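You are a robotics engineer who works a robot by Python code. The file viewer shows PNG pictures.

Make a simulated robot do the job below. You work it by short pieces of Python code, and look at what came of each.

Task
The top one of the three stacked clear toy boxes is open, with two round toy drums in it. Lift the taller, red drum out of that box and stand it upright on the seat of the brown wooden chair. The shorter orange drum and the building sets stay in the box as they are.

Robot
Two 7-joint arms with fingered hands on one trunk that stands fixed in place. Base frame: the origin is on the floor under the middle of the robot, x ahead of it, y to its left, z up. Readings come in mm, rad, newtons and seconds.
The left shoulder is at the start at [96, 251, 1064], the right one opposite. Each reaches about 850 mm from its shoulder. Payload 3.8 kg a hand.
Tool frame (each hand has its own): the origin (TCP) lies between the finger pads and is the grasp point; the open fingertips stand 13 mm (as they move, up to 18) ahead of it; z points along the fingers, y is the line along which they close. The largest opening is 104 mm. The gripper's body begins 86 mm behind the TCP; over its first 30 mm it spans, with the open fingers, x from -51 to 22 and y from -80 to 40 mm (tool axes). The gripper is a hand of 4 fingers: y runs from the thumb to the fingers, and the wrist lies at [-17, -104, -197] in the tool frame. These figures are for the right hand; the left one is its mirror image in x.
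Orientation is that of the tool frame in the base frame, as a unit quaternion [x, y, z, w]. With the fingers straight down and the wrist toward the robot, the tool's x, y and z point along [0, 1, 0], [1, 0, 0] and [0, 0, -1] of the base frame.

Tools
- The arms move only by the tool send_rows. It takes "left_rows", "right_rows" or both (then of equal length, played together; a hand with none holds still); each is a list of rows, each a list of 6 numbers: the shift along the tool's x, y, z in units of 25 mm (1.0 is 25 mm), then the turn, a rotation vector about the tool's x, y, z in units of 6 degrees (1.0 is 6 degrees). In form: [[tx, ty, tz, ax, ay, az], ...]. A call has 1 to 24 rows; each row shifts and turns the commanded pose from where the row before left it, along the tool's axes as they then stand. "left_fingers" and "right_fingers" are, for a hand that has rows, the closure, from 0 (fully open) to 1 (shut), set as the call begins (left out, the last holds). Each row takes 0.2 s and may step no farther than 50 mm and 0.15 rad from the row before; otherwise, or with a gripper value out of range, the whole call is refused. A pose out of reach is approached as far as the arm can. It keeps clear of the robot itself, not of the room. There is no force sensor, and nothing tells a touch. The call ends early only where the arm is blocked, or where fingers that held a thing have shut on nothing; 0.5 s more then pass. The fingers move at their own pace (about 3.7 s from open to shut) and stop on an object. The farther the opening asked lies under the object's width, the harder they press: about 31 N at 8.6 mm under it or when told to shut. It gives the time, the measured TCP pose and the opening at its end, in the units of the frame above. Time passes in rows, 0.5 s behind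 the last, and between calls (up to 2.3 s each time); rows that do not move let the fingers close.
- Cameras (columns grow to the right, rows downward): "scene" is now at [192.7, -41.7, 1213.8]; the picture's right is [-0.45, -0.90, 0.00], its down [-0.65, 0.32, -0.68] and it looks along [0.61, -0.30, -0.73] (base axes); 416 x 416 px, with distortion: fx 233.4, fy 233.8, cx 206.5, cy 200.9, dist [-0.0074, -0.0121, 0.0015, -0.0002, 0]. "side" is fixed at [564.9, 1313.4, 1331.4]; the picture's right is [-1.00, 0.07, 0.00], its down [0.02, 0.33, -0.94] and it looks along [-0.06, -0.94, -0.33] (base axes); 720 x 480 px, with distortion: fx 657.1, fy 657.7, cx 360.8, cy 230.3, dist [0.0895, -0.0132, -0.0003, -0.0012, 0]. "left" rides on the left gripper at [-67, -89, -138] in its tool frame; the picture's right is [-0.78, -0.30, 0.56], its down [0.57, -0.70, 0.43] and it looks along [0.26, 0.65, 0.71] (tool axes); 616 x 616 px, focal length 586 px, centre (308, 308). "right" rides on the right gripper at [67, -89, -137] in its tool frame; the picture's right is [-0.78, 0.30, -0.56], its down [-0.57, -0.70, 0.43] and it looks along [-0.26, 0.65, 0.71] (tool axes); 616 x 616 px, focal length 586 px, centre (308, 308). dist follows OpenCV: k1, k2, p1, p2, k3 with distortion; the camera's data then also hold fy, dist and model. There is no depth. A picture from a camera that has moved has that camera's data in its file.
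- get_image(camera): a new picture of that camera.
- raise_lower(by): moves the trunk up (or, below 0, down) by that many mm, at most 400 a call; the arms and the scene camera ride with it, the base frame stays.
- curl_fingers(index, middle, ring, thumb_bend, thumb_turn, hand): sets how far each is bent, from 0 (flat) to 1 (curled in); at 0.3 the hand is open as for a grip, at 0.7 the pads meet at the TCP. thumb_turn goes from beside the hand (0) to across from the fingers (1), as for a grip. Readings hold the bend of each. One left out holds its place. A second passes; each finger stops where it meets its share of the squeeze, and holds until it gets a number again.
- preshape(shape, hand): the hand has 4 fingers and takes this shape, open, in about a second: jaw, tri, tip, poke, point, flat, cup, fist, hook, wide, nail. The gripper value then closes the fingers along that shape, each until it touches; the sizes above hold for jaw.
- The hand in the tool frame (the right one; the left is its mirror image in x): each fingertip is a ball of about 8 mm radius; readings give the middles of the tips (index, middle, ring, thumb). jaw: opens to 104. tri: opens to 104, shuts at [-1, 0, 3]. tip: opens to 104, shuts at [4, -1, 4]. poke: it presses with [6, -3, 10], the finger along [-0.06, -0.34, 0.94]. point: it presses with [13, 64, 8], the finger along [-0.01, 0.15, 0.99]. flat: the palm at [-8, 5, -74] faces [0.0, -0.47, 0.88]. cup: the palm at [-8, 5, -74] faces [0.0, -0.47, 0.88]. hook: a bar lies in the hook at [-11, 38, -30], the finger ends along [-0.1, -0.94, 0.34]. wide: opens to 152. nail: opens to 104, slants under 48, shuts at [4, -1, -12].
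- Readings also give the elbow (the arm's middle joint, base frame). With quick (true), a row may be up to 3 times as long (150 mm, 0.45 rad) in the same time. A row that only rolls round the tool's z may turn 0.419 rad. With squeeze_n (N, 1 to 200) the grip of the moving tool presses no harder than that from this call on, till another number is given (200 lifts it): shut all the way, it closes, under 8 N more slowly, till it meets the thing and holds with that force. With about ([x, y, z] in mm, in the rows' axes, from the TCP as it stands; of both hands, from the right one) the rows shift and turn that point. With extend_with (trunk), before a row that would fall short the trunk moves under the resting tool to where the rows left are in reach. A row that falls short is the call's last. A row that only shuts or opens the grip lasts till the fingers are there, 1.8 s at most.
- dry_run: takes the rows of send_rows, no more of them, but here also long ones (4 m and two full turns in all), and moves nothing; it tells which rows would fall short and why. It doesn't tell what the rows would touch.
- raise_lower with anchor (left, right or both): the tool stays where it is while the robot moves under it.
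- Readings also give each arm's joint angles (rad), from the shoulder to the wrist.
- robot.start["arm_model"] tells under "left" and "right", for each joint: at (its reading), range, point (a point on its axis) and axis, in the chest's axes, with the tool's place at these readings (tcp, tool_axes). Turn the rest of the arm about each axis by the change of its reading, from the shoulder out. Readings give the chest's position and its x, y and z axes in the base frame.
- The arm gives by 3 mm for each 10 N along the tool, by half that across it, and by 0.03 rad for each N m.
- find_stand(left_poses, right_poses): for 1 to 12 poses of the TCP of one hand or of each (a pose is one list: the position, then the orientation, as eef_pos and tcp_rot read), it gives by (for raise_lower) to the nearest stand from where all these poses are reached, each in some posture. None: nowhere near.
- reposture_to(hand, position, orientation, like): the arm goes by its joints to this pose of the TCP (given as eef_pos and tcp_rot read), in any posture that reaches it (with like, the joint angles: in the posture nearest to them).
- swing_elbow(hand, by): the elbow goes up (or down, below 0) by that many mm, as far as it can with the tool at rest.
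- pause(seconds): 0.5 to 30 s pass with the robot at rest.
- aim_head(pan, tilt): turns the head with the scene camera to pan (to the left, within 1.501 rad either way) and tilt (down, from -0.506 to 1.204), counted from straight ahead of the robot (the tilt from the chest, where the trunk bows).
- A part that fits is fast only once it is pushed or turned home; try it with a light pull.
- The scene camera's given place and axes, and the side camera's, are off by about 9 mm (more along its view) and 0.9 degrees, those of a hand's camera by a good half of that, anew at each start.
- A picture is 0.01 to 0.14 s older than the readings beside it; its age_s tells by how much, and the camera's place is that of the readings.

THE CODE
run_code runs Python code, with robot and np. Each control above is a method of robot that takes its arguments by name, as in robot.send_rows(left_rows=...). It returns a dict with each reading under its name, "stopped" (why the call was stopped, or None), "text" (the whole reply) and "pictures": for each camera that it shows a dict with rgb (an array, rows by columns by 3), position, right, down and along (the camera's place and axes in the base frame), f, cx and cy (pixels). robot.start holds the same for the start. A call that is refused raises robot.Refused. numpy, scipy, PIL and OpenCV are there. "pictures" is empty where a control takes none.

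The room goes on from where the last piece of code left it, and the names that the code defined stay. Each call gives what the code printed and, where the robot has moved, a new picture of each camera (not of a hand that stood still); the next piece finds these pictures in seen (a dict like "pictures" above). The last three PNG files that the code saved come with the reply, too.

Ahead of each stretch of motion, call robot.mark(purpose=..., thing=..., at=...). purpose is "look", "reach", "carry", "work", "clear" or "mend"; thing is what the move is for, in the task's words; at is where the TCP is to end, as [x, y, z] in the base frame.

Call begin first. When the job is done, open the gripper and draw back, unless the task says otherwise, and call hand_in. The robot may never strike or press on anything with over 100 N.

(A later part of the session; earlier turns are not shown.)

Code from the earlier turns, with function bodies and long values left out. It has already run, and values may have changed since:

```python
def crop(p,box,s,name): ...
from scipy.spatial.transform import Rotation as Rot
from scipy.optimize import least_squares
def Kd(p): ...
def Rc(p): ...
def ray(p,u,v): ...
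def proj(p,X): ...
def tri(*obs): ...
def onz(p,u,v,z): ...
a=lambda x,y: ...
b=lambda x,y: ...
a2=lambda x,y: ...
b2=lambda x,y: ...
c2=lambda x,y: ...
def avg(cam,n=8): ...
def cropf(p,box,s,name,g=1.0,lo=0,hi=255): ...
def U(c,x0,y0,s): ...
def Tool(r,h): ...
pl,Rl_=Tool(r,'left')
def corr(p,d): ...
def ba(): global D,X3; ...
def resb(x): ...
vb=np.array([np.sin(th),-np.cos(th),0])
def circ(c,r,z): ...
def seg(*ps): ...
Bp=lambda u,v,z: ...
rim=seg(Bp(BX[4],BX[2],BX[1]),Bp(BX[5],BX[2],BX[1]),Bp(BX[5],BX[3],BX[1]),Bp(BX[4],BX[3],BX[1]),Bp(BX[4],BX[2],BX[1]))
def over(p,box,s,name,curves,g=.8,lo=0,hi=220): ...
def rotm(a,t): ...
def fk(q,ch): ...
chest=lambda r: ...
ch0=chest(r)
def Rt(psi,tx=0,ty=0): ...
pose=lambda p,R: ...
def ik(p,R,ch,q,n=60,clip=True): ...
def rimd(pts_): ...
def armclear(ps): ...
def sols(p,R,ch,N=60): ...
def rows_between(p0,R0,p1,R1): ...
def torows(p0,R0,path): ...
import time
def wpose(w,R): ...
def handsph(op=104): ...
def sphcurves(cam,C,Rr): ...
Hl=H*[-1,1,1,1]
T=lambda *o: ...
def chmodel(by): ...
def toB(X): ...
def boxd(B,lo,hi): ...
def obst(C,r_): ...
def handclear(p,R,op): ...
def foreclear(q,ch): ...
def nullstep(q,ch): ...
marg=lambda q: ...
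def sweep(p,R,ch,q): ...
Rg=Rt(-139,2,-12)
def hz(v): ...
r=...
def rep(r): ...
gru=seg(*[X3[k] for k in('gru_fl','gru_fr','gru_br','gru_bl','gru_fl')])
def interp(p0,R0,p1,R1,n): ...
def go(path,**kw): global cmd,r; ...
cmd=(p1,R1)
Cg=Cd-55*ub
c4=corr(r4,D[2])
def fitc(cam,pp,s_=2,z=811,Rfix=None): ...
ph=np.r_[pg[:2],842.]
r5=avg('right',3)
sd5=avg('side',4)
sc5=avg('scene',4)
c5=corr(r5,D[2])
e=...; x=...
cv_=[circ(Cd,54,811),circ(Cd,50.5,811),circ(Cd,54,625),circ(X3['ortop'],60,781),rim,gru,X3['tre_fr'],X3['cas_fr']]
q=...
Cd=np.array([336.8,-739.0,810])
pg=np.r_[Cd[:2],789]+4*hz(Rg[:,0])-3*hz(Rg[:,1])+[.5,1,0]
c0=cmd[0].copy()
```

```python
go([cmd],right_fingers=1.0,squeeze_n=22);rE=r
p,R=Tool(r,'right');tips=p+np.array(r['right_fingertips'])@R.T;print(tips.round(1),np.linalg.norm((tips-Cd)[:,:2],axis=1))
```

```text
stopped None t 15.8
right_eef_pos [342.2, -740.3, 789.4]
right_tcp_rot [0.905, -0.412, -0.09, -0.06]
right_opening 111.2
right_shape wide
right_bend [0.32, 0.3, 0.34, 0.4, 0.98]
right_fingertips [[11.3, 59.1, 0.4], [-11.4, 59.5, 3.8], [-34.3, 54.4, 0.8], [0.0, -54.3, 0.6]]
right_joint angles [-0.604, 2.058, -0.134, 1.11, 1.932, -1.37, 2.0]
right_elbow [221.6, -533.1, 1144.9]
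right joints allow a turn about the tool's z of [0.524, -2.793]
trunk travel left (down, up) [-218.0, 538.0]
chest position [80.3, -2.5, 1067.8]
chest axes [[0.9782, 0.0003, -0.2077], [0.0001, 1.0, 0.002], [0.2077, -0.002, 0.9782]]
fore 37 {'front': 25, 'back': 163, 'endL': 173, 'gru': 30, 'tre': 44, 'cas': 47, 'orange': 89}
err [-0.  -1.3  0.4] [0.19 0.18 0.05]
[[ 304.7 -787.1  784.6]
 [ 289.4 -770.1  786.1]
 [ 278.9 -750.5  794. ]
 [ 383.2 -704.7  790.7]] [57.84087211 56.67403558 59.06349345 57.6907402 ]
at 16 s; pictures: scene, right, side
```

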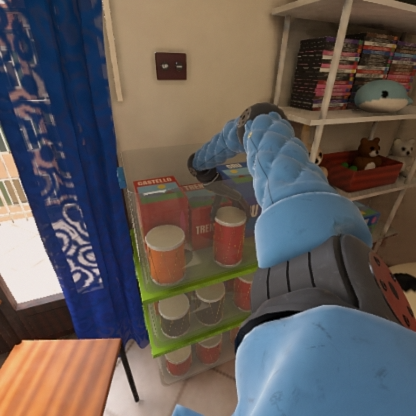

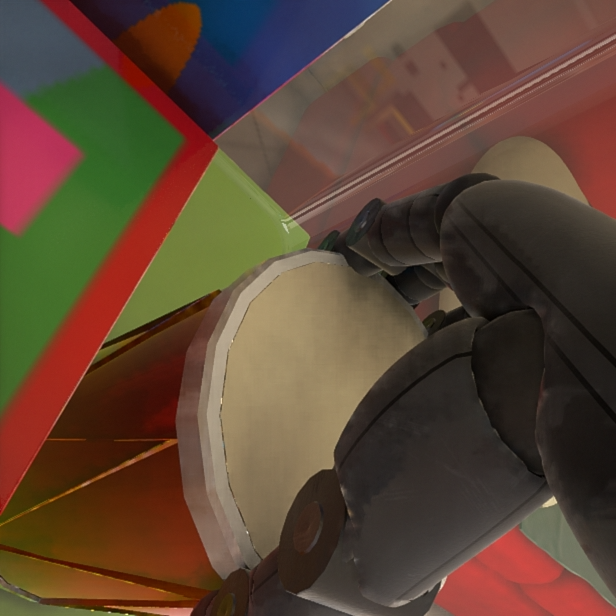

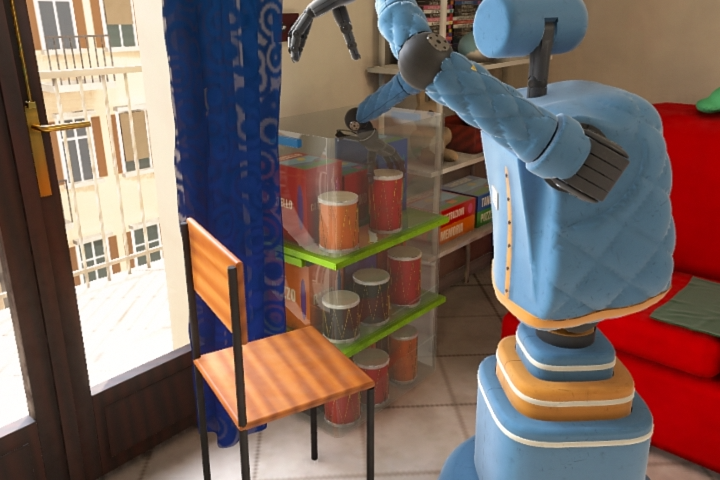

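```python
from scipy.interpolate import PchipInterpolator
pE,RE=Tool(rE,'right');dT=RE.T@(np.array([336.,-740,810])-pE);dAx=RE.T@np.array([0,0,1.])
def drumpts(p,R):
    c=p+R@dT;return np.vstack([circ(c,55,c[2]-h)[::3] for h in np.linspace(0,187,10)])
def spl(W,ns):
    W=np.array(W,float);t=np.r_[0,np.cumsum(ns)];f=PchipInterpolator(t,W)
    return [(w[:3],Rt(w[3],2,-12)) for w in f(np.arange(1,t[-1]+1))]
def sim(path,q=None):
    q=np.array(r['right_joint angles']) if q is None else q;pp,RR=cmd
    for p,R in path:
        q,ok=ik(p,R,ch0,q);ps=fk(q,ch0)[2];dd=obst(drumpts(p,R),0)
        H=handsph(110);hp=p+H[:,:3]@R.T;lp=pl+Hl[:,:3]@Rl_.T;dl=(np.linalg.norm(hp[:,None]-lp[None],axis=2)-H[:,3:]-Hl[:,3]).min()
        print(p.round(),round(np.linalg.norm(p-pp)),round(Rot.from_matrix(RR.T@R).magnitude(),2),ok,q.round(2),'el',ps[3].round(),'fore',round(foreclear(q,ch0)),'hand',round(min(handclear(p,R,110).values())),'drum',min(dd,key=dd.get),round(min(dd.values())),'L',round(dl));pp,RR=p,R
    return q
g=cmd[0]
W=[[*g,-139],[g[0],g[1],870,-139],[g[0]+1,g[1]-1,1010,-132],[g[0]+4,g[1]-2,1140,-108],[375,-680,1188,-90],[440,-470,1180,-58],[490,-330,1090,-42],[590,-225,860,-24],[648,-176,670,-15]]
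path=spl(W,[3,4,4,3,6,4,6,6]);sim(path)
print(robot.dry_run(right_rows=torows(*cmd,path[1::2]))['text'])
```

```text
[ 342. -739.  814.] 25 0.0 True [-0.54  2.07 -0.16  1.12  1.93 -1.41  1.99] el [ 221. -536. 1154.] fore 52 hand 24 drum front 12 L 620
[ 342. -739.  841.] 27 0.0 True [-0.45  2.09 -0.2   1.13  1.93 -1.45  1.97] el [ 214. -534. 1168.] fore 72 hand 24 drum front 12 L 606
[ 342. -739.  870.] 29 0.0 True [-0.37  2.11 -0.24  1.13  1.93 -1.5   1.94] el [ 208. -531. 1183.] fore 94 hand 24 drum front 12 L 592
[ 342. -739.  903.] 33 0.01 True [-0.29  2.14 -0.27  1.13  1.93 -1.55  1.9 ] el [ 202. -526. 1198.] fore 120 hand 24 drum front 12 L 576
[ 343. -739.  938.] 36 0.03 True [-0.22  2.18 -0.29  1.12  1.92 -1.6   1.84] el [ 197. -520. 1213.] fore 150 hand 26 drum front 13 L 560
[ 343. -740.  975.] 37 0.04 True [-0.17  2.22 -0.31  1.1   1.92 -1.64  1.76] el [ 192. -514. 1228.] fore 180 hand 30 drum front 13 L 544
[ 343. -740. 1010.] 35 0.05 True [-0.13  2.25 -0.31  1.07  1.91 -1.67  1.68] el [ 188. -507. 1240.] fore 210 hand 49 drum front 14 L 530
[ 344. -740. 1045.] 35 0.07 True [-0.09  2.29 -0.3   1.04  1.89 -1.7   1.57] el [ 184. -499. 1253.] fore 240 hand 81 drum front 15 L 516
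[ 344. -741. 1081.] 36 0.11 True [-0.04  2.33 -0.29  1.02  1.87 -1.7   1.44] el [ 177. -492. 1265.] fore 270 hand 115 drum front 16 L 502
[ 345. -741. 1114.] 33 0.12 True [-0.    2.36 -0.28  1.    1.85 -1.69  1.29] el [ 171. -485. 1275.] fore 297 hand 142 drum front 17 L 490
[ 346. -741. 1140.] 26 0.12 True [ 0.03  2.38 -0.26  0.97  1.83 -1.67  1.16] el [ 165. -480. 1282.] fore 318 hand 165 drum front 19 L 482
[ 352. -731. 1162.] 25 0.11 True [ 0.06  2.4  -0.24  0.99  1.83 -1.66  1.08] el [ 159. -473. 1291.] fore 335 hand 184 drum front 26 L 466
[ 363. -707. 1180.] 32 0.11 True [ 0.1   2.44 -0.2   1.05  1.84 -1.66  1.03] el [ 151. -463. 1302.] fore 347 hand 200 drum front 39 L 437
[ 375. -680. 1188.] 30 0.1 True [ 0.15  2.47 -0.17  1.15  1.85 -1.65  1.02] el [ 140. -455. 1311.] fore 357 hand 206 drum front 46 L 408
[ 385. -652. 1188.] 30 0.1 True [ 0.2   2.49 -0.14  1.26  1.86 -1.63  1.03] el [ 128. -449. 1318.] fore 365 hand 206 drum front 45 L 378
[ 396. -619. 1187.] 35 0.1 True [ 0.24  2.51 -0.1   1.37  1.87 -1.61  1.05] el [ 118. -443. 1324.] fore 372 hand 207 drum front 45 L 344
[ 406. -582. 1186.] 38 0.1 True [ 0.26  2.54 -0.05  1.47  1.9  -1.59  1.06] el [ 112. -436. 1329.] fore 377 hand 206 drum front 44 L 307
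[ 417. -544. 1184.] 40 0.09 True [ 0.27  2.56  0.01  1.56  1.93 -1.57  1.08] el [ 109. -428. 1335.] fore 381 hand 200 drum front 42 L 270
[ 428. -506. 1182.] 40 0.09 True [ 0.26  2.57  0.09  1.62  1.94 -1.57  1.11] el [ 111. -424. 1337.] fore 382 hand 194 drum front 40 L 229
[ 440. -470. 1180.] 38 0.08 True [ 0.24  2.57  0.19  1.67  1.95 -1.58  1.14] el [ 117. -422. 1338.] fore 381 hand 190 drum front 38 L 192
[ 452. -433. 1170.] 40 0.08 True [ 0.2   2.57  0.29  1.72  1.95 -1.57  1.18] el [ 127. -420. 1338.] fore 379 hand 179 drum front 28 L 158
[ 464. -394. 1148.] 46 0.07 True [ 0.14  2.57  0.38  1.8   1.94 -1.54  1.26] el [ 143. -418. 1338.] fore 375 hand 161 drum front 27 L 130
[ 476. -359. 1119.] 47 0.07 True [ 0.06  2.57  0.47  1.87  1.92 -1.5   1.35] el [ 164. -416. 1334.] fore 367 hand 144 drum front 53 L 104
[ 490. -330. 1090.] 43 0.06 True [-0.04  2.57  0.55  1.92  1.87 -1.46  1.43] el [ 189. -414. 1328.] fore 354 hand 132 drum front 78 L 94
[ 506. -307. 1058.] 42 0.06 True [-0.15  2.57  0.62  1.94  1.8  -1.43  1.49] el [ 217. -412. 1317.] fore 338 hand 125 drum front 100 L 100
[ 523. -287. 1021.] 46 0.06 True [-0.29  2.57  0.7   1.96  1.71 -1.4   1.55] el [ 250. -411. 1300.] fore 315 hand 129 drum front 123 L 102
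[ 541. -268.  980.] 49 0.06 True [-0.45  2.57  0.77  1.96  1.59 -1.38  1.61] el [ 285. -409. 1274.] fore 288 hand 147 drum front 143 L 107
[ 559. -252.  938.] 49 0.05 True [-0.62  2.57  0.86  1.93  1.46 -1.39  1.65] el [ 318. -408. 1240.] fore 255 hand 173 drum front 163 L 114
[ 576. -237.  897.] 46 0.05 True [-0.8   2.57  0.95  1.89  1.33 -1.4   1.66] el [ 346. -407. 1201.] fore 218 hand 197 drum front 182 L 134
[ 590. -225.  860.] 42 0.04 False [-0.97  2.57  1.05  1.84  1.2  -1.43  1.64] el [ 366. -405. 1158.] fore 176 hand 218 drum front 199 L 159
[ 602. -214.  826.] 38 0.03 False [-1.15  2.57  1.16  1.78  1.07 -1.46  1.6 ] el [ 378. -404. 1114.] fore 132 hand 236 drum front 214 L 185
[ 613. -204.  793.] 37 0.03 False [-1.15  2.57  1.1   1.72  1.05 -1.37  1.62] el [ 378. -405. 1111.] fore 129 hand 253 drum front 228 L 209
[ 624. -195.  760.] 35 0.03 False [-1.15  2.57  1.03  1.66  1.02 -1.29  1.65] el [ 378. -405. 1109.] fore 123 hand 269 drum front 240 L 235
[ 633. -187.  729.] 34 0.03 False [-1.15  2.57  0.97  1.6   1.   -1.21  1.68] el [ 378. -406. 1107.] fore 117 hand 281 drum front 251 L 262
[ 641. -181.  699.] 32 0.02 False [-1.15  2.57  0.92  1.55  0.97 -1.14  1.71] el [ 378. -407. 1106.] fore 111 hand 290 drum front 260 L 289
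[ 648. -176.  670.] 30 0.02 False [-1.15  2.57  0.88  1.51  0.94 -1.09  1.75] el [ 377. -408. 1105.] fore 105 hand 296 drum front 268 L 316
right hand would fall short: row 16, 17, 18 (row 16: joint 1, 2 at its end (1 is at the shoulder); short by 36.0 mm and 0.035 rad; another posture of the arm reaches the last pose; with extend_with the robot looks for a place from which the rows are in reach)
right fingertips at the last pose, as now bent (base frame): [[708.0, -181.0, 665.0], [703.0, -203.0, 667.0], [692.0, -223.0, 675.0], [595.0, -162.0, 671.0]]
at 16 s; pictures: scene, side
```

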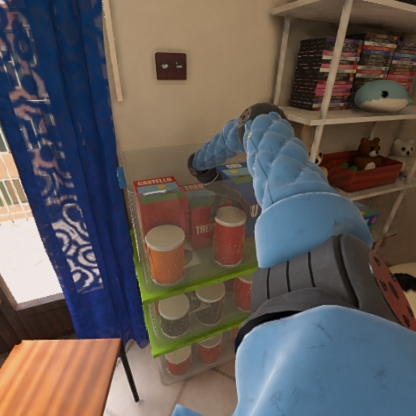

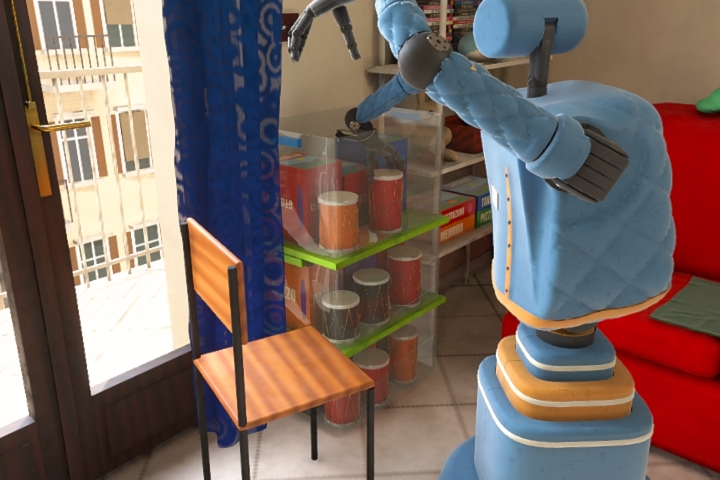

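```python
e1=np.cross(dAx,[0,1,0]);e1/=np.linalg.norm(e1);e2=np.cross(dAx,e1);tt=np.linspace(0,2*np.pi,16,endpoint=False)
DP=np.vstack([dT-dAx*h+55*(np.outer(np.cos(tt),e1)+np.outer(np.sin(tt),e2)) for h in np.linspace(0,187,6)])
drumpts=lambda p,R:p+DP@R.T
lp=pl+Hl[:,:3]@Rl_.T
def jpath(qa,qb,n=15,v=False):
    o=[]
    for s_ in np.linspace(0,1,n):
        q=qa+(qb-qa)*s_;p,R,ps,ax=fk(q,ch0);dp=drumpts(p,R);hp=p+H110[:,:3]@R.T
        o.append((np.degrees(np.arccos(np.clip((R@dAx)[2],-1,1))),min(obst(dp,0).values()),(np.linalg.norm(hp[:,None]-lp[None],axis=2)-H110[:,3:]-Hl[:,3]).min(),dp[:,0].min(),dp[:,2].min()))
        if v:print(round(s_,2),p.round(),np.round(o[-1]),'el',ps[3].round(),round(foreclear(q,ch0)),round(min(handclear(p,R,110).values())))
    o=np.array(o);return o[:,0].max(),*o[:,1:].min(0)
H110=handsph(110)
def quiet(path,q):
    for p,R in path:q,ok=ik(p,R,ch0,q)
    return q,ok
res_=[];t=time.time()
ends=[]
for pe in ([648,-176,690],[560,-230,820]):
  for pse in (-45,-20,5,30):
    so=sweep(np.array(pe,float),Rt(pse,2,-12),ch0,[1.0,.4,.9,1.3,1.2,-.7,.6]);ends+=[(pe,pse,q) for c,q,e in so[::3] if q[1]<1.5]
print(len(ends))
for pm in ([400,-520,1185],[430,-450,1175],[450,-380,1140]):
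  for psm in (-70,-45,-20):
    qa,ok=quiet(spl(W[:5]+[[*pm,psm]],[2,2,2,2,5]),np.array(r['right_joint angles']))
    if not ok:continue
    for pe,pse,qb in ends:res_.append((jpath(qa,qb,9),pm,psm,pe,pse,qa,qb))
print(time.time()-t)
good=[x for x in res_ if x[0][1]>30];good.sort(key=lambda x:x[0][0])
for x in good[:15]:print(np.round(x[0]),x[1:5],x[5].round(2),x[6].round(2))
res_.sort(key=lambda x:x[0][0])
for x in res_[:8]:print(np.round(x[0]),x[1:5],x[5].round(2),x[6].round(2))
```

```text
76
1.845590591430664
[  1.   0. 123. 395. 629.] ([450, -380, 1140], -45, [560, -230, 820], 5) [ 0.2   2.57  0.37  1.89  1.96 -1.49  1.25] [ 0.67 -0.15 -0.02  2.07 -0.28 -1.89 -0.29]
[  2.   0. 134. 398. 648.] ([450, -380, 1140], -20, [560, -230, 820], 30) [ 0.33  2.47  0.3   1.97  1.96 -1.27  0.85] [ 0.68  0.04 -0.01  2.07  0.19 -1.9  -0.47]
[  3.   0. 255. 348. 523.] ([400, -520, 1185], -20, [648, -176, 690], 30) [ 0.61  2.3   0.05  1.75  1.91 -1.42  0.42] [ 0.68 -0.14  0.01  1.53  0.   -1.37 -0.58]
[  4.   0. 255. 348. 523.] ([400, -520, 1185], -20, [648, -176, 690], 30) [ 0.61  2.3   0.05  1.75  1.91 -1.42  0.42] [ 0.69  0.03 -0.19  1.53  0.15 -1.36 -0.39]
[  4.   0. 134. 397. 646.] ([450, -380, 1140], -20, [560, -230, 820], 30) [ 0.33  2.47  0.3   1.97  1.96 -1.27  0.85] [ 0.69  0.24 -0.14  2.07  0.36 -1.85 -0.26]
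[  4.   0. 255. 348. 515.] ([400, -520, 1185], -20, [648, -176, 690], 5) [ 0.61  2.3   0.05  1.75  1.91 -1.42  0.42] [ 0.7  -0.02 -0.26  1.51 -0.17 -1.42  0.09]
[  4.   0. 233. 345. 518.] ([400, -520, 1185], -45, [648, -176, 690], 30) [ 0.48  2.46  0.03  1.74  1.9  -1.48  0.82] [ 0.68 -0.14  0.01  1.53  0.   -1.37 -0.58]
[  4.   0. 233. 345. 508.] ([400, -520, 1185], -45, [648, -176, 690], 5) [ 0.48  2.46  0.03  1.74  1.9  -1.48  0.82] [ 0.67 -0.19 -0.06  1.51 -0.33 -1.37 -0.1 ]
at 16 s; pictures: none, as the robot has not moved
```

```python
ends=[]
for pe in ([648,-176,690],):
  for pse in (-45,-30,-15,0,15):
    so=sweep(np.array(pe,float),Rt(pse,2,-12),ch0,[1.0,.4,.9,1.3,1.2,-.7,.6]);ends+=[(pe,pse,q) for c,q,e in so[::2] if 0.15<q[1]<1.5]
res_=[]
for pm in ([490,-370,1165],[510,-330,1100],[540,-285,1020],[570,-250,940]):
  for psm in (-60,-40,-20):
    qa,ok=quiet(spl(W[:5]+[[440,-490,1182,(psm-90)/2],[*pm,psm]],[2,2,2,2,4,4]),np.array(r['right_joint angles']))
    if not ok:continue
    for pe,pse,qb in ends:res_.append((jpath(qa,qb,13),pm,psm,pe,pse,qa,qb))
for pm in ([490,-370,1165],[510,-330,1100],[540,-285,1020],[570,-250,940]):
    good=[x for x in res_ if x[1]==pm and x[0][0]<20];good.sort(key=lambda x:-x[0][1]+3*x[0][0])
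    for x in good[:4]:print(np.round(x[0]),x[1:5],x[5].round(2),x[6].round(2))
    if good:jpath(good[0][5],good[0][6],7,True)
```

```text
[  9.   0. 107. 438. 503.] ([490, -370, 1165], -20, [648, -176, 690], 15) [ 0.18  2.53  0.4   1.78  1.99 -1.3   0.8 ] [ 0.75  0.18 -0.45  1.53  0.11 -1.37  0.11]
[ 10.   0. 107. 436. 504.] ([490, -370, 1165], -20, [648, -176, 690], 15) [ 0.18  2.53  0.4   1.78  1.99 -1.3   0.8 ] [ 0.81  0.28 -0.59  1.53  0.2  -1.36  0.23]
[ 10.   0. 107. 433. 498.] ([490, -370, 1165], -20, [648, -176, 690], 0) [ 0.18  2.53  0.4   1.78  1.99 -1.3   0.8 ] [ 0.83  0.22 -0.61  1.49  0.04 -1.47  0.48]
[ 11.   0. 107. 428. 488.] ([490, -370, 1165], -20, [648, -176, 690], -15) [ 0.18  2.53  0.4   1.78  1.99 -1.3   0.8 ] [ 0.88  0.16 -0.65  1.41 -0.06 -1.58  0.72]
0.0 [ 490. -370. 1165.] [  0.  46. 107. 438. 998.] el [ 132. -427. 1334.] 375 194
0.17 [ 493. -512. 1122.] [  6.   1. 256. 439. 951.] el [ 113. -519. 1245.] 307 136
0.33 [ 497. -599. 1011.] [  8.   1. 386. 443. 838.] el [ 116. -568. 1128.] 182 34
0.5 [ 519. -602.  869.] [  8.   0. 463. 466. 696.] el [ 144. -566. 1004.] 46 -8
0.67 [ 560. -519.  745.] [  9.   0. 466. 500. 571.] el [ 190. -513.  898.] -36 -33
0.83 [ 610. -367.  678.] [  7.  91. 408. 546. 505.] el [ 243. -418.  828.] 64 77
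1.0 [ 648. -176.  690.] [  0. 271. 311. 599. 523.] el [ 286. -296.  805.] 204 258
[  9.   0. 113. 458. 503.] ([510, -330, 1100], -20, [648, -176, 690], 15) [ 0.05  2.57  0.44  1.91  1.9  -1.19  1.03] [ 0.75  0.18 -0.45  1.53  0.11 -1.37  0.11]
[  9.   0. 113. 455. 504.] ([510, -330, 1100], -20, [648, -176, 690], 15) [ 0.05  2.57  0.44  1.91  1.9  -1.19  1.03] [ 0.81  0.28 -0.59  1.53  0.2  -1.36  0.23]
[ 10.   0. 113. 453. 497.] ([510, -330, 1100], -20, [648, -176, 690], 0) [ 0.05  2.57  0.44  1.91  1.9  -1.19  1.03] [ 0.83  0.22 -0.61  1.49  0.04 -1.47  0.48]
[ 11.   0.  91. 434. 490.] ([510, -330, 1100], -40, [648, -176, 690], 15) [-0.09  2.57  0.59  1.83  1.85 -1.48  1.36] [ 0.75  0.18 -0.45  1.53  0.11 -1.37  0.11]
0.0 [ 510. -330. 1100.] [  0.  79. 113. 458. 933.] el [ 166. -416. 1333.] 349 156
0.17 [ 518. -475. 1089.] [  7.   0. 240. 463. 917.] el [ 132. -513. 1251.] 283 108
0.33 [ 515. -574. 1000.] [  9.   0. 372. 460. 827.] el [ 121. -566. 1134.] 177 19
0.5 [ 527. -591.  869.] [  8.   0. 451. 472. 696.] el [ 138. -567. 1007.] 47 -7
0.67 [ 561. -517.  746.] [  8.   0. 464. 510. 573.] el [ 182. -515.  897.] -32 -33
0.83 [ 610. -368.  678.] [  6.  90. 410. 550. 505.] el [ 238. -420.  826.] 65 76
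1.0 [ 648. -176.  690.] [  0. 271. 311. 599. 523.] el [ 286. -296.  805.] 204 258
[ 10.   0. 106. 460. 495.] ([540, -285, 1020], -20, [648, -176, 690], 15) [-0.23  2.57  0.6   1.97  1.68 -1.18  1.32] [ 0.81  0.28 -0.59  1.53  0.2  -1.36  0.23]
[ 10.   0. 106. 456. 497.] ([540, -285, 1020], -20, [648, -176, 690], 15) [-0.23  2.57  0.6   1.97  1.68 -1.18  1.32] [ 0.88  0.37 -0.74  1.53  0.29 -1.33  0.35]
[ 10.   0. 106. 463. 492.] ([540, -285, 1020], -20, [648, -176, 690], 15) [-0.23  2.57  0.6   1.97  1.68 -1.18  1.32] [ 0.75  0.18 -0.45  1.53  0.11 -1.37  0.11]
[ 11.   0. 106. 449. 487.] ([540, -285, 1020], -20, [648, -176, 690], 0) [-0.23  2.57  0.6   1.97  1.68 -1.18  1.32] [ 0.9   0.3  -0.76  1.49  0.15 -1.45  0.6 ]
0.0 [ 540. -285. 1020.] [  0. 128. 106. 488. 853.] el [ 238. -413. 1306.] 307 153
0.17 [ 549. -452. 1040.] [  8.   0. 246. 494. 868.] el [ 174. -508. 1245.] 235 68
0.33 [ 524. -573.  974.] [ 10.   0. 381. 469. 801.] el [ 133. -563. 1141.] 153 13
0.5 [ 514. -602.  851.] [  8.   0. 463. 460. 679.] el [ 130. -570. 1019.] 36 -8
0.67 [ 542. -529.  731.] [  8.   0. 479. 489. 557.] el [ 168. -526.  909.] -27 -27
0.83 [ 598. -375.  668.] [  8.  76. 420. 536. 495.] el [ 231. -440.  838.] 60 70
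1.0 [ 648. -176.  690.] [  0. 271. 311. 599. 523.] el [ 296. -324.  819.] 181 258
[  9.   0. 122. 434. 477.] ([570, -250, 940], -20, [648, -176, 690], 15) [-0.58  2.57  0.8   1.93  1.44 -1.25  1.51] [ 0.88  0.37 -0.74  1.53  0.29 -1.33  0.35]
[ 10.   0. 122. 434. 474.] ([570, -250, 940], -20, [648, -176, 690], 15) [-0.58  2.57  0.8   1.93  1.44 -1.25  1.51] [ 0.81  0.28 -0.59  1.53  0.2  -1.36  0.23]
[ 11.   0. 122. 434. 470.] ([570, -250, 940], -20, [648, -176, 690], 15) [-0.58  2.57  0.8   1.93  1.44 -1.25  1.51] [ 0.75  0.18 -0.45  1.53  0.11 -1.37  0.11]
[ 11.   0. 122. 433. 480.] ([570, -250, 940], -20, [648, -176, 690], 15) [-0.58  2.57  0.8   1.93  1.44 -1.25  1.51] [ 0.97  0.44 -0.89  1.53  0.38 -1.29  0.46]
0.0 [ 570. -250.  940.] [  0. 168. 122. 518. 773.] el [ 311. -409. 1249.] 256 191
0.17 [ 577. -454.  987.] [  9.   5. 254. 522. 815.] el [ 223. -503. 1224.] 184 39
0.33 [ 525. -597.  942.] [  8.   0. 396. 468. 770.] el [ 151. -560. 1143.] 116 30
0.5 [ 489. -633.  826.] [  4.   0. 495. 434. 656.] el [ 125. -572. 1029.] 12 -16
0.67 [ 513. -554.  706.] [  8.   0. 506. 453. 533.] el [ 154. -535.  920.] -25 -26
0.83 [ 582. -387.  651.] [  9.  57. 435. 515. 477.] el [ 226. -457.  849.] 55 59
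1.0 [ 648. -176.  690.] [  0. 271. 311. 599. 523.] el [ 307. -348.  838.] 159 258
at 16 s; pictures: none, as the robot has not moved
```

```python
t=time.time();ends=[]
for pe in ([440,-330,1020],[450,-290,930],[490,-260,900],[420,-370,1070],[480,-280,1000]):
  for pse in (-30,-5,20):
    so=sweep(np.array(pe,float),Rt(pse,2,-12),ch0,[.4,1.1,.6,2.2,1.4,-1.6,.5]);ends+=[(pe,pse,q) for c,q,e in so[::2] if 0.5<q[1]<1.35 and -.5<q[0]<1.6]
print(len(ends),time.time()-t)
res_=[]
for pm in ([360,-600,1195],[380,-520,1190],[400,-450,1185],[370,-470,1160]):
  for psm in (-55,-30,-5):
    qa,ok=quiet(spl(W[:4]+[[350,-700,1190,-88],[*pm,psm]],[2,2,2,2,6]),np.array(r['right_joint angles']))
    if not ok:continue
    for pe,pse,qb in ends:
        if pse>=psm:res_.append((jpath(qa,qb,13),pm,psm,pe,pse,qa,qb))
print(time.time()-t)
good=[x for x in res_ if x[0][0]<15];good.sort(key=lambda x:-x[0][1]+2*x[0][0])
for x in good[:25]:print(np.round(x[0]),x[1:5],x[5].round(2),x[6].round(2))
jpath(good[0][5],good[0][6],9,True)
```

```text
8 0.5932271480560303
0.9889647960662842
[  9.  27. 192. 318. 825.] ([370, -470, 1160], -5, [480, -280, 1000], 20) [ 0.81  2.22 -0.    1.97  1.97 -1.4   0.32] [ 1.43  0.99 -0.63  2.27  1.24 -1.87  0.58]
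[ 10.  27. 192. 319. 825.] ([370, -470, 1160], -5, [480, -280, 1000], 20) [ 0.81  2.22 -0.    1.97  1.97 -1.4   0.32] [ 1.55  1.06 -0.78  2.27  1.29 -1.77  0.61]
[ 11.  25. 192. 310. 818.] ([370, -470, 1160], -30, [480, -280, 1000], 20) [ 0.68  2.4   0.02  1.99  1.93 -1.43  0.75] [ 1.43  0.99 -0.63  2.27  1.24 -1.87  0.58]
[ 12.  25. 192. 310. 818.] ([370, -470, 1160], -30, [480, -280, 1000], 20) [ 0.68  2.4   0.02  1.99  1.93 -1.43  0.75] [ 1.55  1.06 -0.78  2.27  1.29 -1.77  0.61]
[ 11.  21. 192. 334. 821.] ([400, -450, 1185], -5, [480, -280, 1000], 20) [ 0.62  2.28  0.16  1.87  2.02 -1.38  0.33] [ 1.43  0.99 -0.63  2.27  1.24 -1.87  0.58]
[ 12.  21. 192. 336. 822.] ([400, -450, 1185], -5, [480, -280, 1000], 20) [ 0.62  2.28  0.16  1.87  2.02 -1.38  0.33] [ 1.55  1.06 -0.78  2.27  1.29 -1.77  0.61]
[ 15.  23. 192. 291. 806.] ([370, -470, 1160], -55, [480, -280, 1000], 20) [ 0.52  2.56  0.03  1.94  1.96 -1.52  1.13] [ 1.43  0.99 -0.63  2.27  1.24 -1.87  0.58]
[ 13.  19. 177. 320. 815.] ([400, -450, 1185], -30, [480, -280, 1000], 20) [ 0.52  2.46  0.15  1.87  1.98 -1.43  0.75] [ 1.43  0.99 -0.63  2.27  1.24 -1.87  0.58]
[ 14.  18. 177. 321. 816.] ([400, -450, 1185], -30, [480, -280, 1000], 20) [ 0.52  2.46  0.15  1.87  1.98 -1.43  0.75] [ 1.55  1.06 -0.78  2.27  1.29 -1.77  0.61]
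[  8.   5. 221. 319. 733.] ([370, -470, 1160], -5, [490, -260, 900], 20) [ 0.81  2.22 -0.    1.97  1.97 -1.4   0.32] [ 1.13  0.97 -0.68  2.35  0.96 -1.72  0.6 ]
[  8.   5. 221. 319. 733.] ([370, -470, 1160], -5, [490, -260, 900], 20) [ 0.81  2.22 -0.    1.97  1.97 -1.4   0.32] [ 1.25  1.04 -0.83  2.35  1.   -1.63  0.66]
[  8.   4. 221. 319. 733.] ([370, -470, 1160], -5, [490, -260, 900], 20) [ 0.81  2.22 -0.    1.97  1.97 -1.4   0.32] [ 1.02  0.88 -0.53  2.35  0.9  -1.82  0.53]
[  9.   5. 221. 319. 733.] ([370, -470, 1160], -5, [490, -260, 900], 20) [ 0.81  2.22 -0.    1.97  1.97 -1.4   0.32] [ 1.39  1.09 -0.99  2.35  1.03 -1.56  0.71]
[ 10.   4. 221. 319. 733.] ([370, -470, 1160], -5, [490, -260, 900], 20) [ 0.81  2.22 -0.    1.97  1.97 -1.4   0.32] [ 1.54  1.13 -1.16  2.35  1.05 -1.49  0.75]
[  9.   2. 213. 314. 730.] ([370, -470, 1160], -30, [490, -260, 900], 20) [ 0.68  2.4   0.02  1.99  1.93 -1.43  0.75] [ 1.13  0.97 -0.68  2.35  0.96 -1.72  0.6 ]
[  9.   2. 213. 313. 730.] ([370, -470, 1160], -30, [490, -260, 900], 20) [ 0.68  2.4   0.02  1.99  1.93 -1.43  0.75] [ 1.02  0.88 -0.53  2.35  0.9  -1.82  0.53]
[ 10.   2. 213. 314. 731.] ([370, -470, 1160], -30, [490, -260, 900], 20) [ 0.68  2.4   0.02  1.99  1.93 -1.43  0.75] [ 1.25  1.04 -0.83  2.35  1.   -1.63  0.66]
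[ 10.   0. 220. 341. 731.] ([400, -450, 1185], -5, [490, -260, 900], 20) [ 0.62  2.28  0.16  1.87  2.02 -1.38  0.33] [ 1.13  0.97 -0.68  2.35  0.96 -1.72  0.6 ]
[ 10.   1. 213. 315. 731.] ([370, -470, 1160], -30, [490, -260, 900], 20) [ 0.68  2.4   0.02  1.99  1.93 -1.43  0.75] [ 1.39  1.09 -0.99  2.35  1.03 -1.56  0.71]
[ 14.   8. 185. 317. 729.] ([370, -470, 1160], -5, [490, -260, 900], -5) [ 0.81  2.22 -0.    1.97  1.97 -1.4   0.32] [ 1.48  0.95 -1.1   2.33  0.93 -1.88  1.16]
[ 10.   0. 220. 342. 732.] ([400, -450, 1185], -5, [490, -260, 900], 20) [ 0.62  2.28  0.16  1.87  2.02 -1.38  0.33] [ 1.25  1.04 -0.83  2.35  1.   -1.63  0.66]
[ 10.   0. 220. 340. 730.] ([400, -450, 1185], -5, [490, -260, 900], 20) [ 0.62  2.28  0.16  1.87  2.02 -1.38  0.33] [ 1.02  0.88 -0.53  2.35  0.9  -1.82  0.53]
[ 10.   0. 220. 342. 733.] ([400, -450, 1185], -5, [490, -260, 900], 20) [ 0.62  2.28  0.16  1.87  2.02 -1.38  0.33] [ 1.39  1.09 -0.99  2.35  1.03 -1.56  0.71]
[ 11.   0. 221. 328. 733.] ([380, -520, 1190], -5, [490, -260, 900], 20) [ 0.74  2.21  0.02  1.75  1.98 -1.44  0.13] [ 1.39  1.09 -0.99  2.35  1.03 -1.56  0.71]
[ 11.   0. 221. 328. 732.] ([380, -520, 1190], -5, [490, -260, 900], 20) [ 0.74  2.21  0.02  1.75  1.98 -1.44  0.13] [ 1.25  1.04 -0.83  2.35  1.   -1.63  0.66]
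0.0 [ 370. -470. 1160.] [  0.  38. 257. 319. 993.] el [   9. -507. 1241.] 362 177
0.12 [ 374. -480. 1122.] [  4.  34. 278. 319. 952.] el [  24. -535. 1200.] 315 136
0.25 [ 384. -477. 1086.] [  7.  31. 290. 325. 914.] el [  46. -556. 1159.] 266 97
0.38 [ 399. -464. 1054.] [  8.  30. 293. 336. 880.] el [  76. -569. 1121.] 217 65
0.5 [ 417. -441. 1028.] [  9.  30. 288. 351. 854.] el [ 113. -574. 1087.] 171 42
0.62 [ 436. -409. 1010.] [  9.  34. 277. 370. 836.] el [ 154. -570. 1059.] 132 36
0.75 [ 454. -371.  999.] [  7.  53. 259. 391. 826.] el [ 198. -558. 1038.] 102 72
0.88 [ 469. -327.  996.] [  4.  88. 226. 411. 826.] el [ 242. -538. 1026.] 81 123
1.0 [ 480. -280. 1000.] [  0. 133. 192. 430. 833.] el [ 286. -511. 1021.] 71 178
at 16 s; pictures: none, as the robot has not moved
```

```python
from scipy.optimize import minimize
qlift,_=quiet(spl(W[:4]+[[346,-700,1190,-88]],[2,2,2,2]),np.array(r['right_joint angles']))
pfin=np.array([648,-176,680.])
def evalx(x,v=False):
    pm,psm,pe,pse,sw=x[:3],x[3],x[4:7],x[7],x[8]
    qa,ok=quiet(spl([[346,-700,1190,-88],[*pm,psm]],[4]),qlift)
    Re=Rt(pse,2,-12)
    qb,ok2=ik(pe,Re,ch0,np.array([1.2+sw/100,1.0,-.6-sw/100,2.35,1.1,-1.75,.6]),clip=False)
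    m=jpath(qa,qb,11,v)
    L=np.linalg.norm(pm-[346,-700,1190])+np.linalg.norm(pe-pm)+np.linalg.norm(pfin-pe)
    c=L*.25+m[0]*2+3*max(0,62-m[1])+3*max(0,275-m[3])+500*max(0,.15-marg(qb).min())+300*max(0,qb[1]-1.2)+(0 if ok and ok2 else 500)+max(0,1150-pm[2])*2+.2*abs(pse-psm)+.2*abs(psm+88)+300*max(0,.1-marg(qa).min())
    if v:print(np.round(m),L,qa.round(2),qb.round(2));return qa,qb
    return c
x0=np.array([350,-450,1160,-20,470,-250,960,15,20.])
t=time.time();s=minimize(evalx,x0,method='Nelder-Mead',options=dict(maxfev=900,initial_simplex=np.vstack([x0,x0+np.eye(9)*20])));print(s.x.round(),s.fun,time.time()-t)
qa,qb=evalx(s.x,True);XO=s.x
sim(spl([XO[4:8],[570,-200,800,XO[7]],[*pfin,XO[7]],[648,-176,610,XO[7]]],[4,4,2]),qb);
```

```text
[ 351. -426. 1152.   28.  457. -304.  983.   45.   -2.] 256.38683281254157 5.8203864097595215
0.0 [ 351. -426. 1152.] [  0.  80. 271. 302. 985.] el [  19. -539. 1189.] 309 194
0.1 [ 362. -428. 1129.] [  1.  74. 281. 310. 962.] el [  34. -551. 1169.] 281 169
0.2 [ 373. -426. 1108.] [  2.  68. 289. 319. 939.] el [  51. -560. 1149.] 255 146
0.3 [ 385. -421. 1087.] [  3.  65. 295. 329. 917.] el [  70. -567. 1129.] 229 125
0.4 [ 396. -413. 1067.] [  3.  62. 300. 340. 897.] el [  89. -571. 1110.] 202 109
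0.5 [ 408. -401. 1048.] [  4.  62. 303. 351. 879.] el [ 109. -573. 1092.] 177 100
0.6 [ 419. -387. 1031.] [  3.  62. 293. 362. 862.] el [ 130. -573. 1074.] 154 101
0.7 [ 430. -369. 1016.] [  3.  67. 281. 373. 847.] el [ 151. -570. 1057.] 132 111
0.8 [ 440. -350. 1003.] [  2.  79. 268. 385. 835.] el [ 173. -565. 1041.] 114 129
0.9 [ 449. -328.  992.] [  1.  94. 254. 396. 824.] el [ 195. -557. 1026.] 98 134
1.0 [ 457. -304.  983.] [  0. 116. 238. 407. 817.] el [ 217. -547. 1012.] 85 143
[  4.  62. 238. 302. 817.] 890.7439180421545 [ 0.97  2.03  0.    2.01  2.16 -1.45 -0.14] [ 1.16  1.2  -0.39  2.27  1.51 -1.58  0.06]
[ 488. -269.  931.] 512 3.06 True [ 1.11  1.07 -0.53  2.25  1.3  -1.53  0.09] el [ 245. -526.  980.] fore 71 hand 158 drum front 145 L 248
[ 518. -239.  883.] 64 0.0 True [ 1.07  0.95 -0.64  2.19  1.12 -1.47  0.09] el [ 267. -502.  950.] fore 74 hand 172 drum front 176 L 237
[ 545. -215.  839.] 57 0.0 True [ 1.04  0.84 -0.73  2.09  0.98 -1.41  0.07] el [ 281. -479.  925.] fore 81 hand 180 drum front 204 L 241
[ 570. -200.  800.] 48 0.0 True [ 1.01  0.77 -0.79  1.97  0.89 -1.33  0.03] el [ 289. -459.  907.] fore 89 hand 183 drum front 224 L 258
[ 595. -191.  767.] 43 0.0 True [ 1.    0.7  -0.83  1.84  0.84 -1.26 -0.02] el [ 297. -441.  894.] fore 96 hand 190 drum front 239 L 279
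[ 621. -183.  738.] 39 0.0 True [ 1.    0.63 -0.85  1.69  0.81 -1.18 -0.08] el [ 307. -422.  886.] fore 103 hand 199 drum front 256 L 293
[ 640. -178.  710.] 34 0.0 True [ 1.    0.57 -0.88  1.56  0.8  -1.11 -0.13] el [ 314. -405.  879.] fore 111 hand 208 drum front 269 L 312
[ 648. -176.  680.] 31 0.0 True [ 0.98  0.53 -0.89  1.47  0.78 -1.03 -0.17] el [ 313. -394.  870.] fore 117 hand 211 drum front 274 L 338
[ 648. -176.  646.] 34 0.0 True [ 0.95  0.5  -0.91  1.39  0.76 -0.95 -0.2 ] el [ 309. -387.  860.] fore 123 hand 211 drum front 274 L 368
[ 648. -176.  610.] 36 0.0 True [ 0.92  0.47 -0.92  1.29  0.75 -0.86 -0.24] el [ 305. -376.  850.] fore 130 hand 211 drum front 274 L 402
at 16 s; pictures: none, as the robot has not moved
```

```python
robot.mark(purpose='carry',thing='red drum',at=[648,-176,610])
g=cmd[0].copy()
go([(g+[0,0,dz]+vb*min(1,dz/40),Rg) for dz in (8,24,50,80)]);rF=r
```

```text
stopped None t 17.1
right_eef_pos [341.7, -742.3, 869.2]
right_tcp_rot [0.904, -0.413, -0.088, -0.061]
right_opening 98.8
right_shape wide
right_bend [0.31, 0.29, 0.34, 0.38, 0.97]
right_fingertips [[13.0, 61.4, 1.6], [-11.7, 60.8, 3.8], [-34.3, 54.4, 0.8], [0.1, -56.6, 1.8]]
right_joint angles [-0.33, 2.103, -0.251, 1.147, 1.906, -1.515, 1.944]
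right_elbow [201.7, -534.8, 1184.1]
right joints allow a turn about the tool's z of [0.524, -2.967]
trunk travel left (down, up) [-218.0, 538.0]
chest position [80.5, -2.6, 1067.8]
chest axes [[0.9781, 0.0005, -0.2079], [0.0, 1.0, 0.0022], [0.2079, -0.0021, 0.9781]]
fore 97 {'front': 26, 'back': 164, 'endL': 195, 'gru': 40, 'tre': 70, 'cas': 85, 'orange': 128}
err [-1.2 -2.5  0.2] [ 0.19 -0.06 -0.12]
at 17 s; pictures: scene, right, side
```

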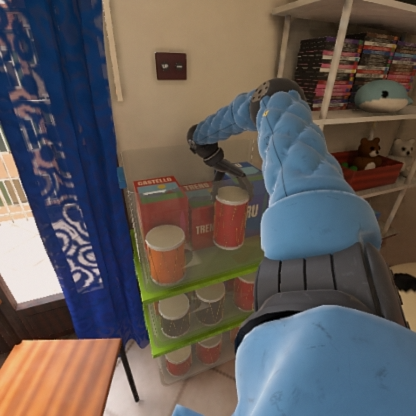

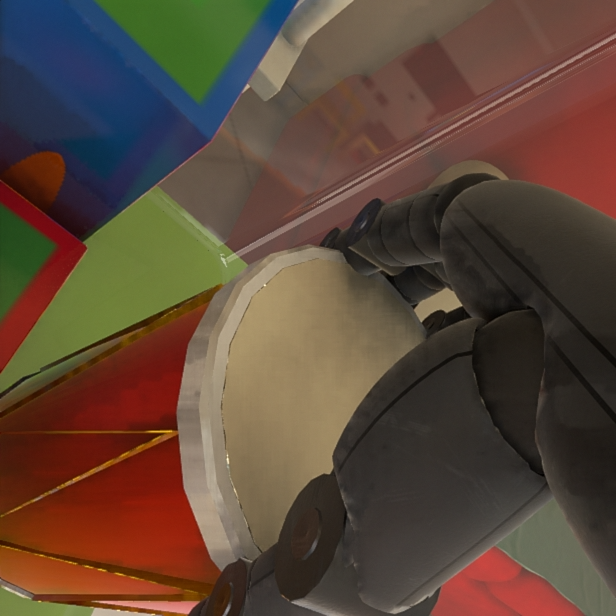

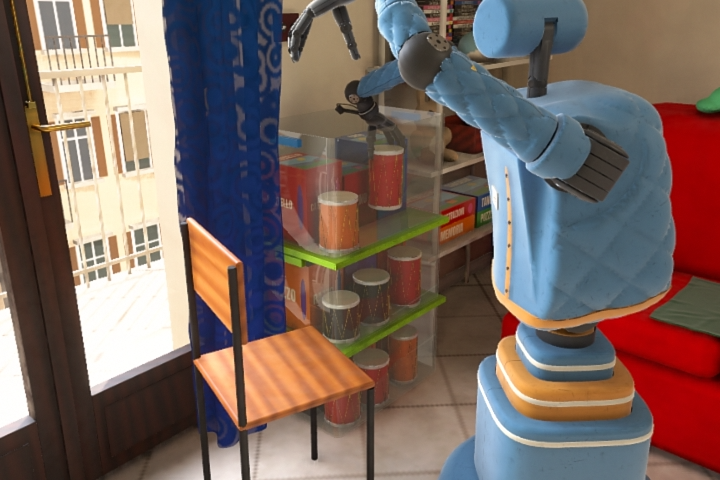

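```python
def drumcurves(r,dT,dAx,Hh=186):
    p,R=Tool(r,'right');e1=np.cross(dAx,[0,1,0]);e1/=np.linalg.norm(e1);e2=np.cross(dAx,e1);tt=np.linspace(0,2*np.pi,60)
    return [p+(dT-dAx*h+rad*(np.outer(np.cos(tt),e1)+np.outer(np.sin(tt),e2)))@R.T for h,rad in((0,54),(0,49.5),(Hh,54))]
seenF=dict(seen);cv_=drumcurves(r,dT,dAx)
over(corr(seen['right'],D[2]),(0,0,616,616),2,'a.png',cv_)
over(corr(seen['side'],D[1]),(330,70,450,250),5,'b.png',cv_)
over(corr(seen['scene'],D[0]),(170,120,290,290),5,'c.png',cv_)
g=cmd[0]
W2=[[*g,-139],[g[0]+1,g[1]-1,1010,-133],[g[0]+3,g[1]-2,1138,-108],[346,-700,1190,-86],[344,-560,1188,-38],[342,-425,1155,12]]
path=spl(W2,[4,4,3,6,7]);qa=sim(path)
print(robot.dry_run(right_rows=torows(*cmd,path))['text'])
for pe,pse in (([445,-300,985],30),([440,-290,975],25)):
    qb,ok=ik(np.array(pe,float),Rt(pse,2,-12),ch0,np.array([1.16,1.2,-0.39,2.27,1.51,-1.58,0.06]));print(ok,qb.round(2),np.round(jpath(qa,qb)))
```

```text
[ 343. -740.  905.] 36 0.01 True [-0.29  2.14 -0.26  1.12  1.92 -1.57  1.9 ] el [ 202. -527. 1196.] fore 123 hand 25 drum front 13 L 576
[ 343. -740.  941.] 36 0.02 True [-0.23  2.17 -0.28  1.11  1.91 -1.62  1.84] el [ 197. -521. 1212.] fore 152 hand 27 drum front 13 L 560
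[ 344. -741.  976.] 35 0.03 True [-0.18  2.21 -0.29  1.08  1.91 -1.66  1.77] el [ 193. -515. 1225.] fore 182 hand 30 drum front 14 L 546
[ 344. -741. 1010.] 34 0.04 True [-0.14  2.25 -0.29  1.05  1.9  -1.69  1.69] el [ 190. -508. 1237.] fore 210 hand 49 drum front 15 L 532
[ 344. -741. 1045.] 35 0.07 True [-0.1   2.28 -0.28  1.02  1.89 -1.71  1.58] el [ 186. -501. 1249.] fore 239 hand 80 drum front 16 L 518
[ 345. -741. 1080.] 35 0.11 True [-0.06  2.32 -0.28  1.    1.86 -1.71  1.45] el [ 180. -493. 1262.] fore 269 hand 115 drum front 18 L 504
[ 346. -742. 1112.] 32 0.13 True [-0.01  2.35 -0.26  0.99  1.83 -1.7   1.3 ] el [ 172. -487. 1273.] fore 295 hand 140 drum front 19 L 491
[ 346. -742. 1138.] 26 0.13 True [ 0.04  2.36 -0.25  0.98  1.81 -1.68  1.17] el [ 163. -482. 1280.] fore 316 hand 163 drum front 20 L 482
[ 346. -735. 1161.] 24 0.12 True [ 0.09  2.39 -0.24  1.    1.8  -1.66  1.06] el [ 151. -477. 1289.] fore 336 hand 183 drum front 25 L 469
[ 346. -718. 1181.] 26 0.13 True [ 0.18  2.41 -0.22  1.08  1.79 -1.65  0.98] el [ 133. -470. 1299.] fore 350 hand 200 drum front 39 L 450
[ 346. -700. 1190.] 20 0.13 True [ 0.27  2.43 -0.22  1.19  1.79 -1.62  0.93] el [ 110. -467. 1305.] fore 362 hand 208 drum front 47 L 430
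[ 346. -681. 1190.] 19 0.14 True [ 0.37  2.43 -0.22  1.31  1.78 -1.59  0.88] el [  87. -467. 1305.] fore 370 hand 209 drum front 47 L 412
[ 346. -658. 1190.] 23 0.14 True [ 0.46  2.43 -0.21  1.43  1.78 -1.57  0.83] el [  64. -467. 1303.] fore 376 hand 211 drum front 47 L 383
[ 345. -633. 1189.] 25 0.14 True [ 0.55  2.42 -0.19  1.54  1.79 -1.55  0.78] el [  44. -468. 1299.] fore 381 hand 208 drum front 47 L 352
[ 345. -608. 1189.] 26 0.14 True [ 0.62  2.41 -0.17  1.63  1.81 -1.53  0.72] el [  27. -469. 1292.] fore 384 hand 203 drum front 46 L 325
[ 344. -583. 1189.] 25 0.14 True [ 0.69  2.4  -0.15  1.71  1.83 -1.52  0.65] el [  14. -472. 1285.] fore 385 hand 200 drum front 46 L 303
[ 344. -560. 1188.] 23 0.14 True [ 0.74  2.38 -0.12  1.77  1.86 -1.51  0.58] el [   5. -477. 1277.] fore 385 hand 197 drum front 45 L 288
[ 344. -539. 1187.] 21 0.13 True [ 0.79  2.35 -0.09  1.83  1.89 -1.5   0.52] el [  -2. -482. 1268.] fore 384 hand 196 drum front 44 L 277
[ 343. -519. 1184.] 21 0.13 True [ 0.83  2.32 -0.07  1.87  1.92 -1.49  0.45] el [  -6. -488. 1258.] fore 382 hand 195 drum front 45 L 271
[ 343. -499. 1180.] 20 0.13 True [ 0.87  2.29 -0.05  1.92  1.95 -1.49  0.39] el [  -9. -496. 1248.] fore 377 hand 194 drum front 50 L 268
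[ 343. -479. 1174.] 20 0.12 True [ 0.9   2.25 -0.03  1.96  1.99 -1.48  0.33] el [  -9. -503. 1238.] fore 371 hand 194 drum front 57 L 268
[ 343. -461. 1169.] 20 0.12 True [ 0.92  2.21 -0.01  2.    2.02 -1.47  0.27] el [  -7. -511. 1227.] fore 362 hand 193 drum front 65 L 270
[ 342. -442. 1162.] 19 0.12 True [ 0.94  2.16  0.01  2.04  2.05 -1.46  0.21] el [  -3. -518. 1217.] fore 350 hand 194 drum front 76 L 274
[ 342. -425. 1155.] 19 0.12 True [ 0.96  2.12  0.03  2.08  2.08 -1.46  0.15] el [   3. -526. 1207.] fore 337 hand 195 drum front 87 L 272
every row is in reach
right fingertips at the last pose, as now bent (base frame): [[399.0, -401.0, 1149.0], [404.0, -424.0, 1152.0], [402.0, -447.0, 1159.0], [286.0, -437.0, 1155.0]]
True [ 1.24  1.18 -0.45  2.37  1.39 -1.7   0.4 ] [  5.  67. 236. 293. 818.]
True [ 1.25  1.14 -0.5   2.42  1.32 -1.76  0.54] [  6.  70. 233. 293. 808.]
at 17 s; pictures: scene, side, a.png, b.png, c.png
```

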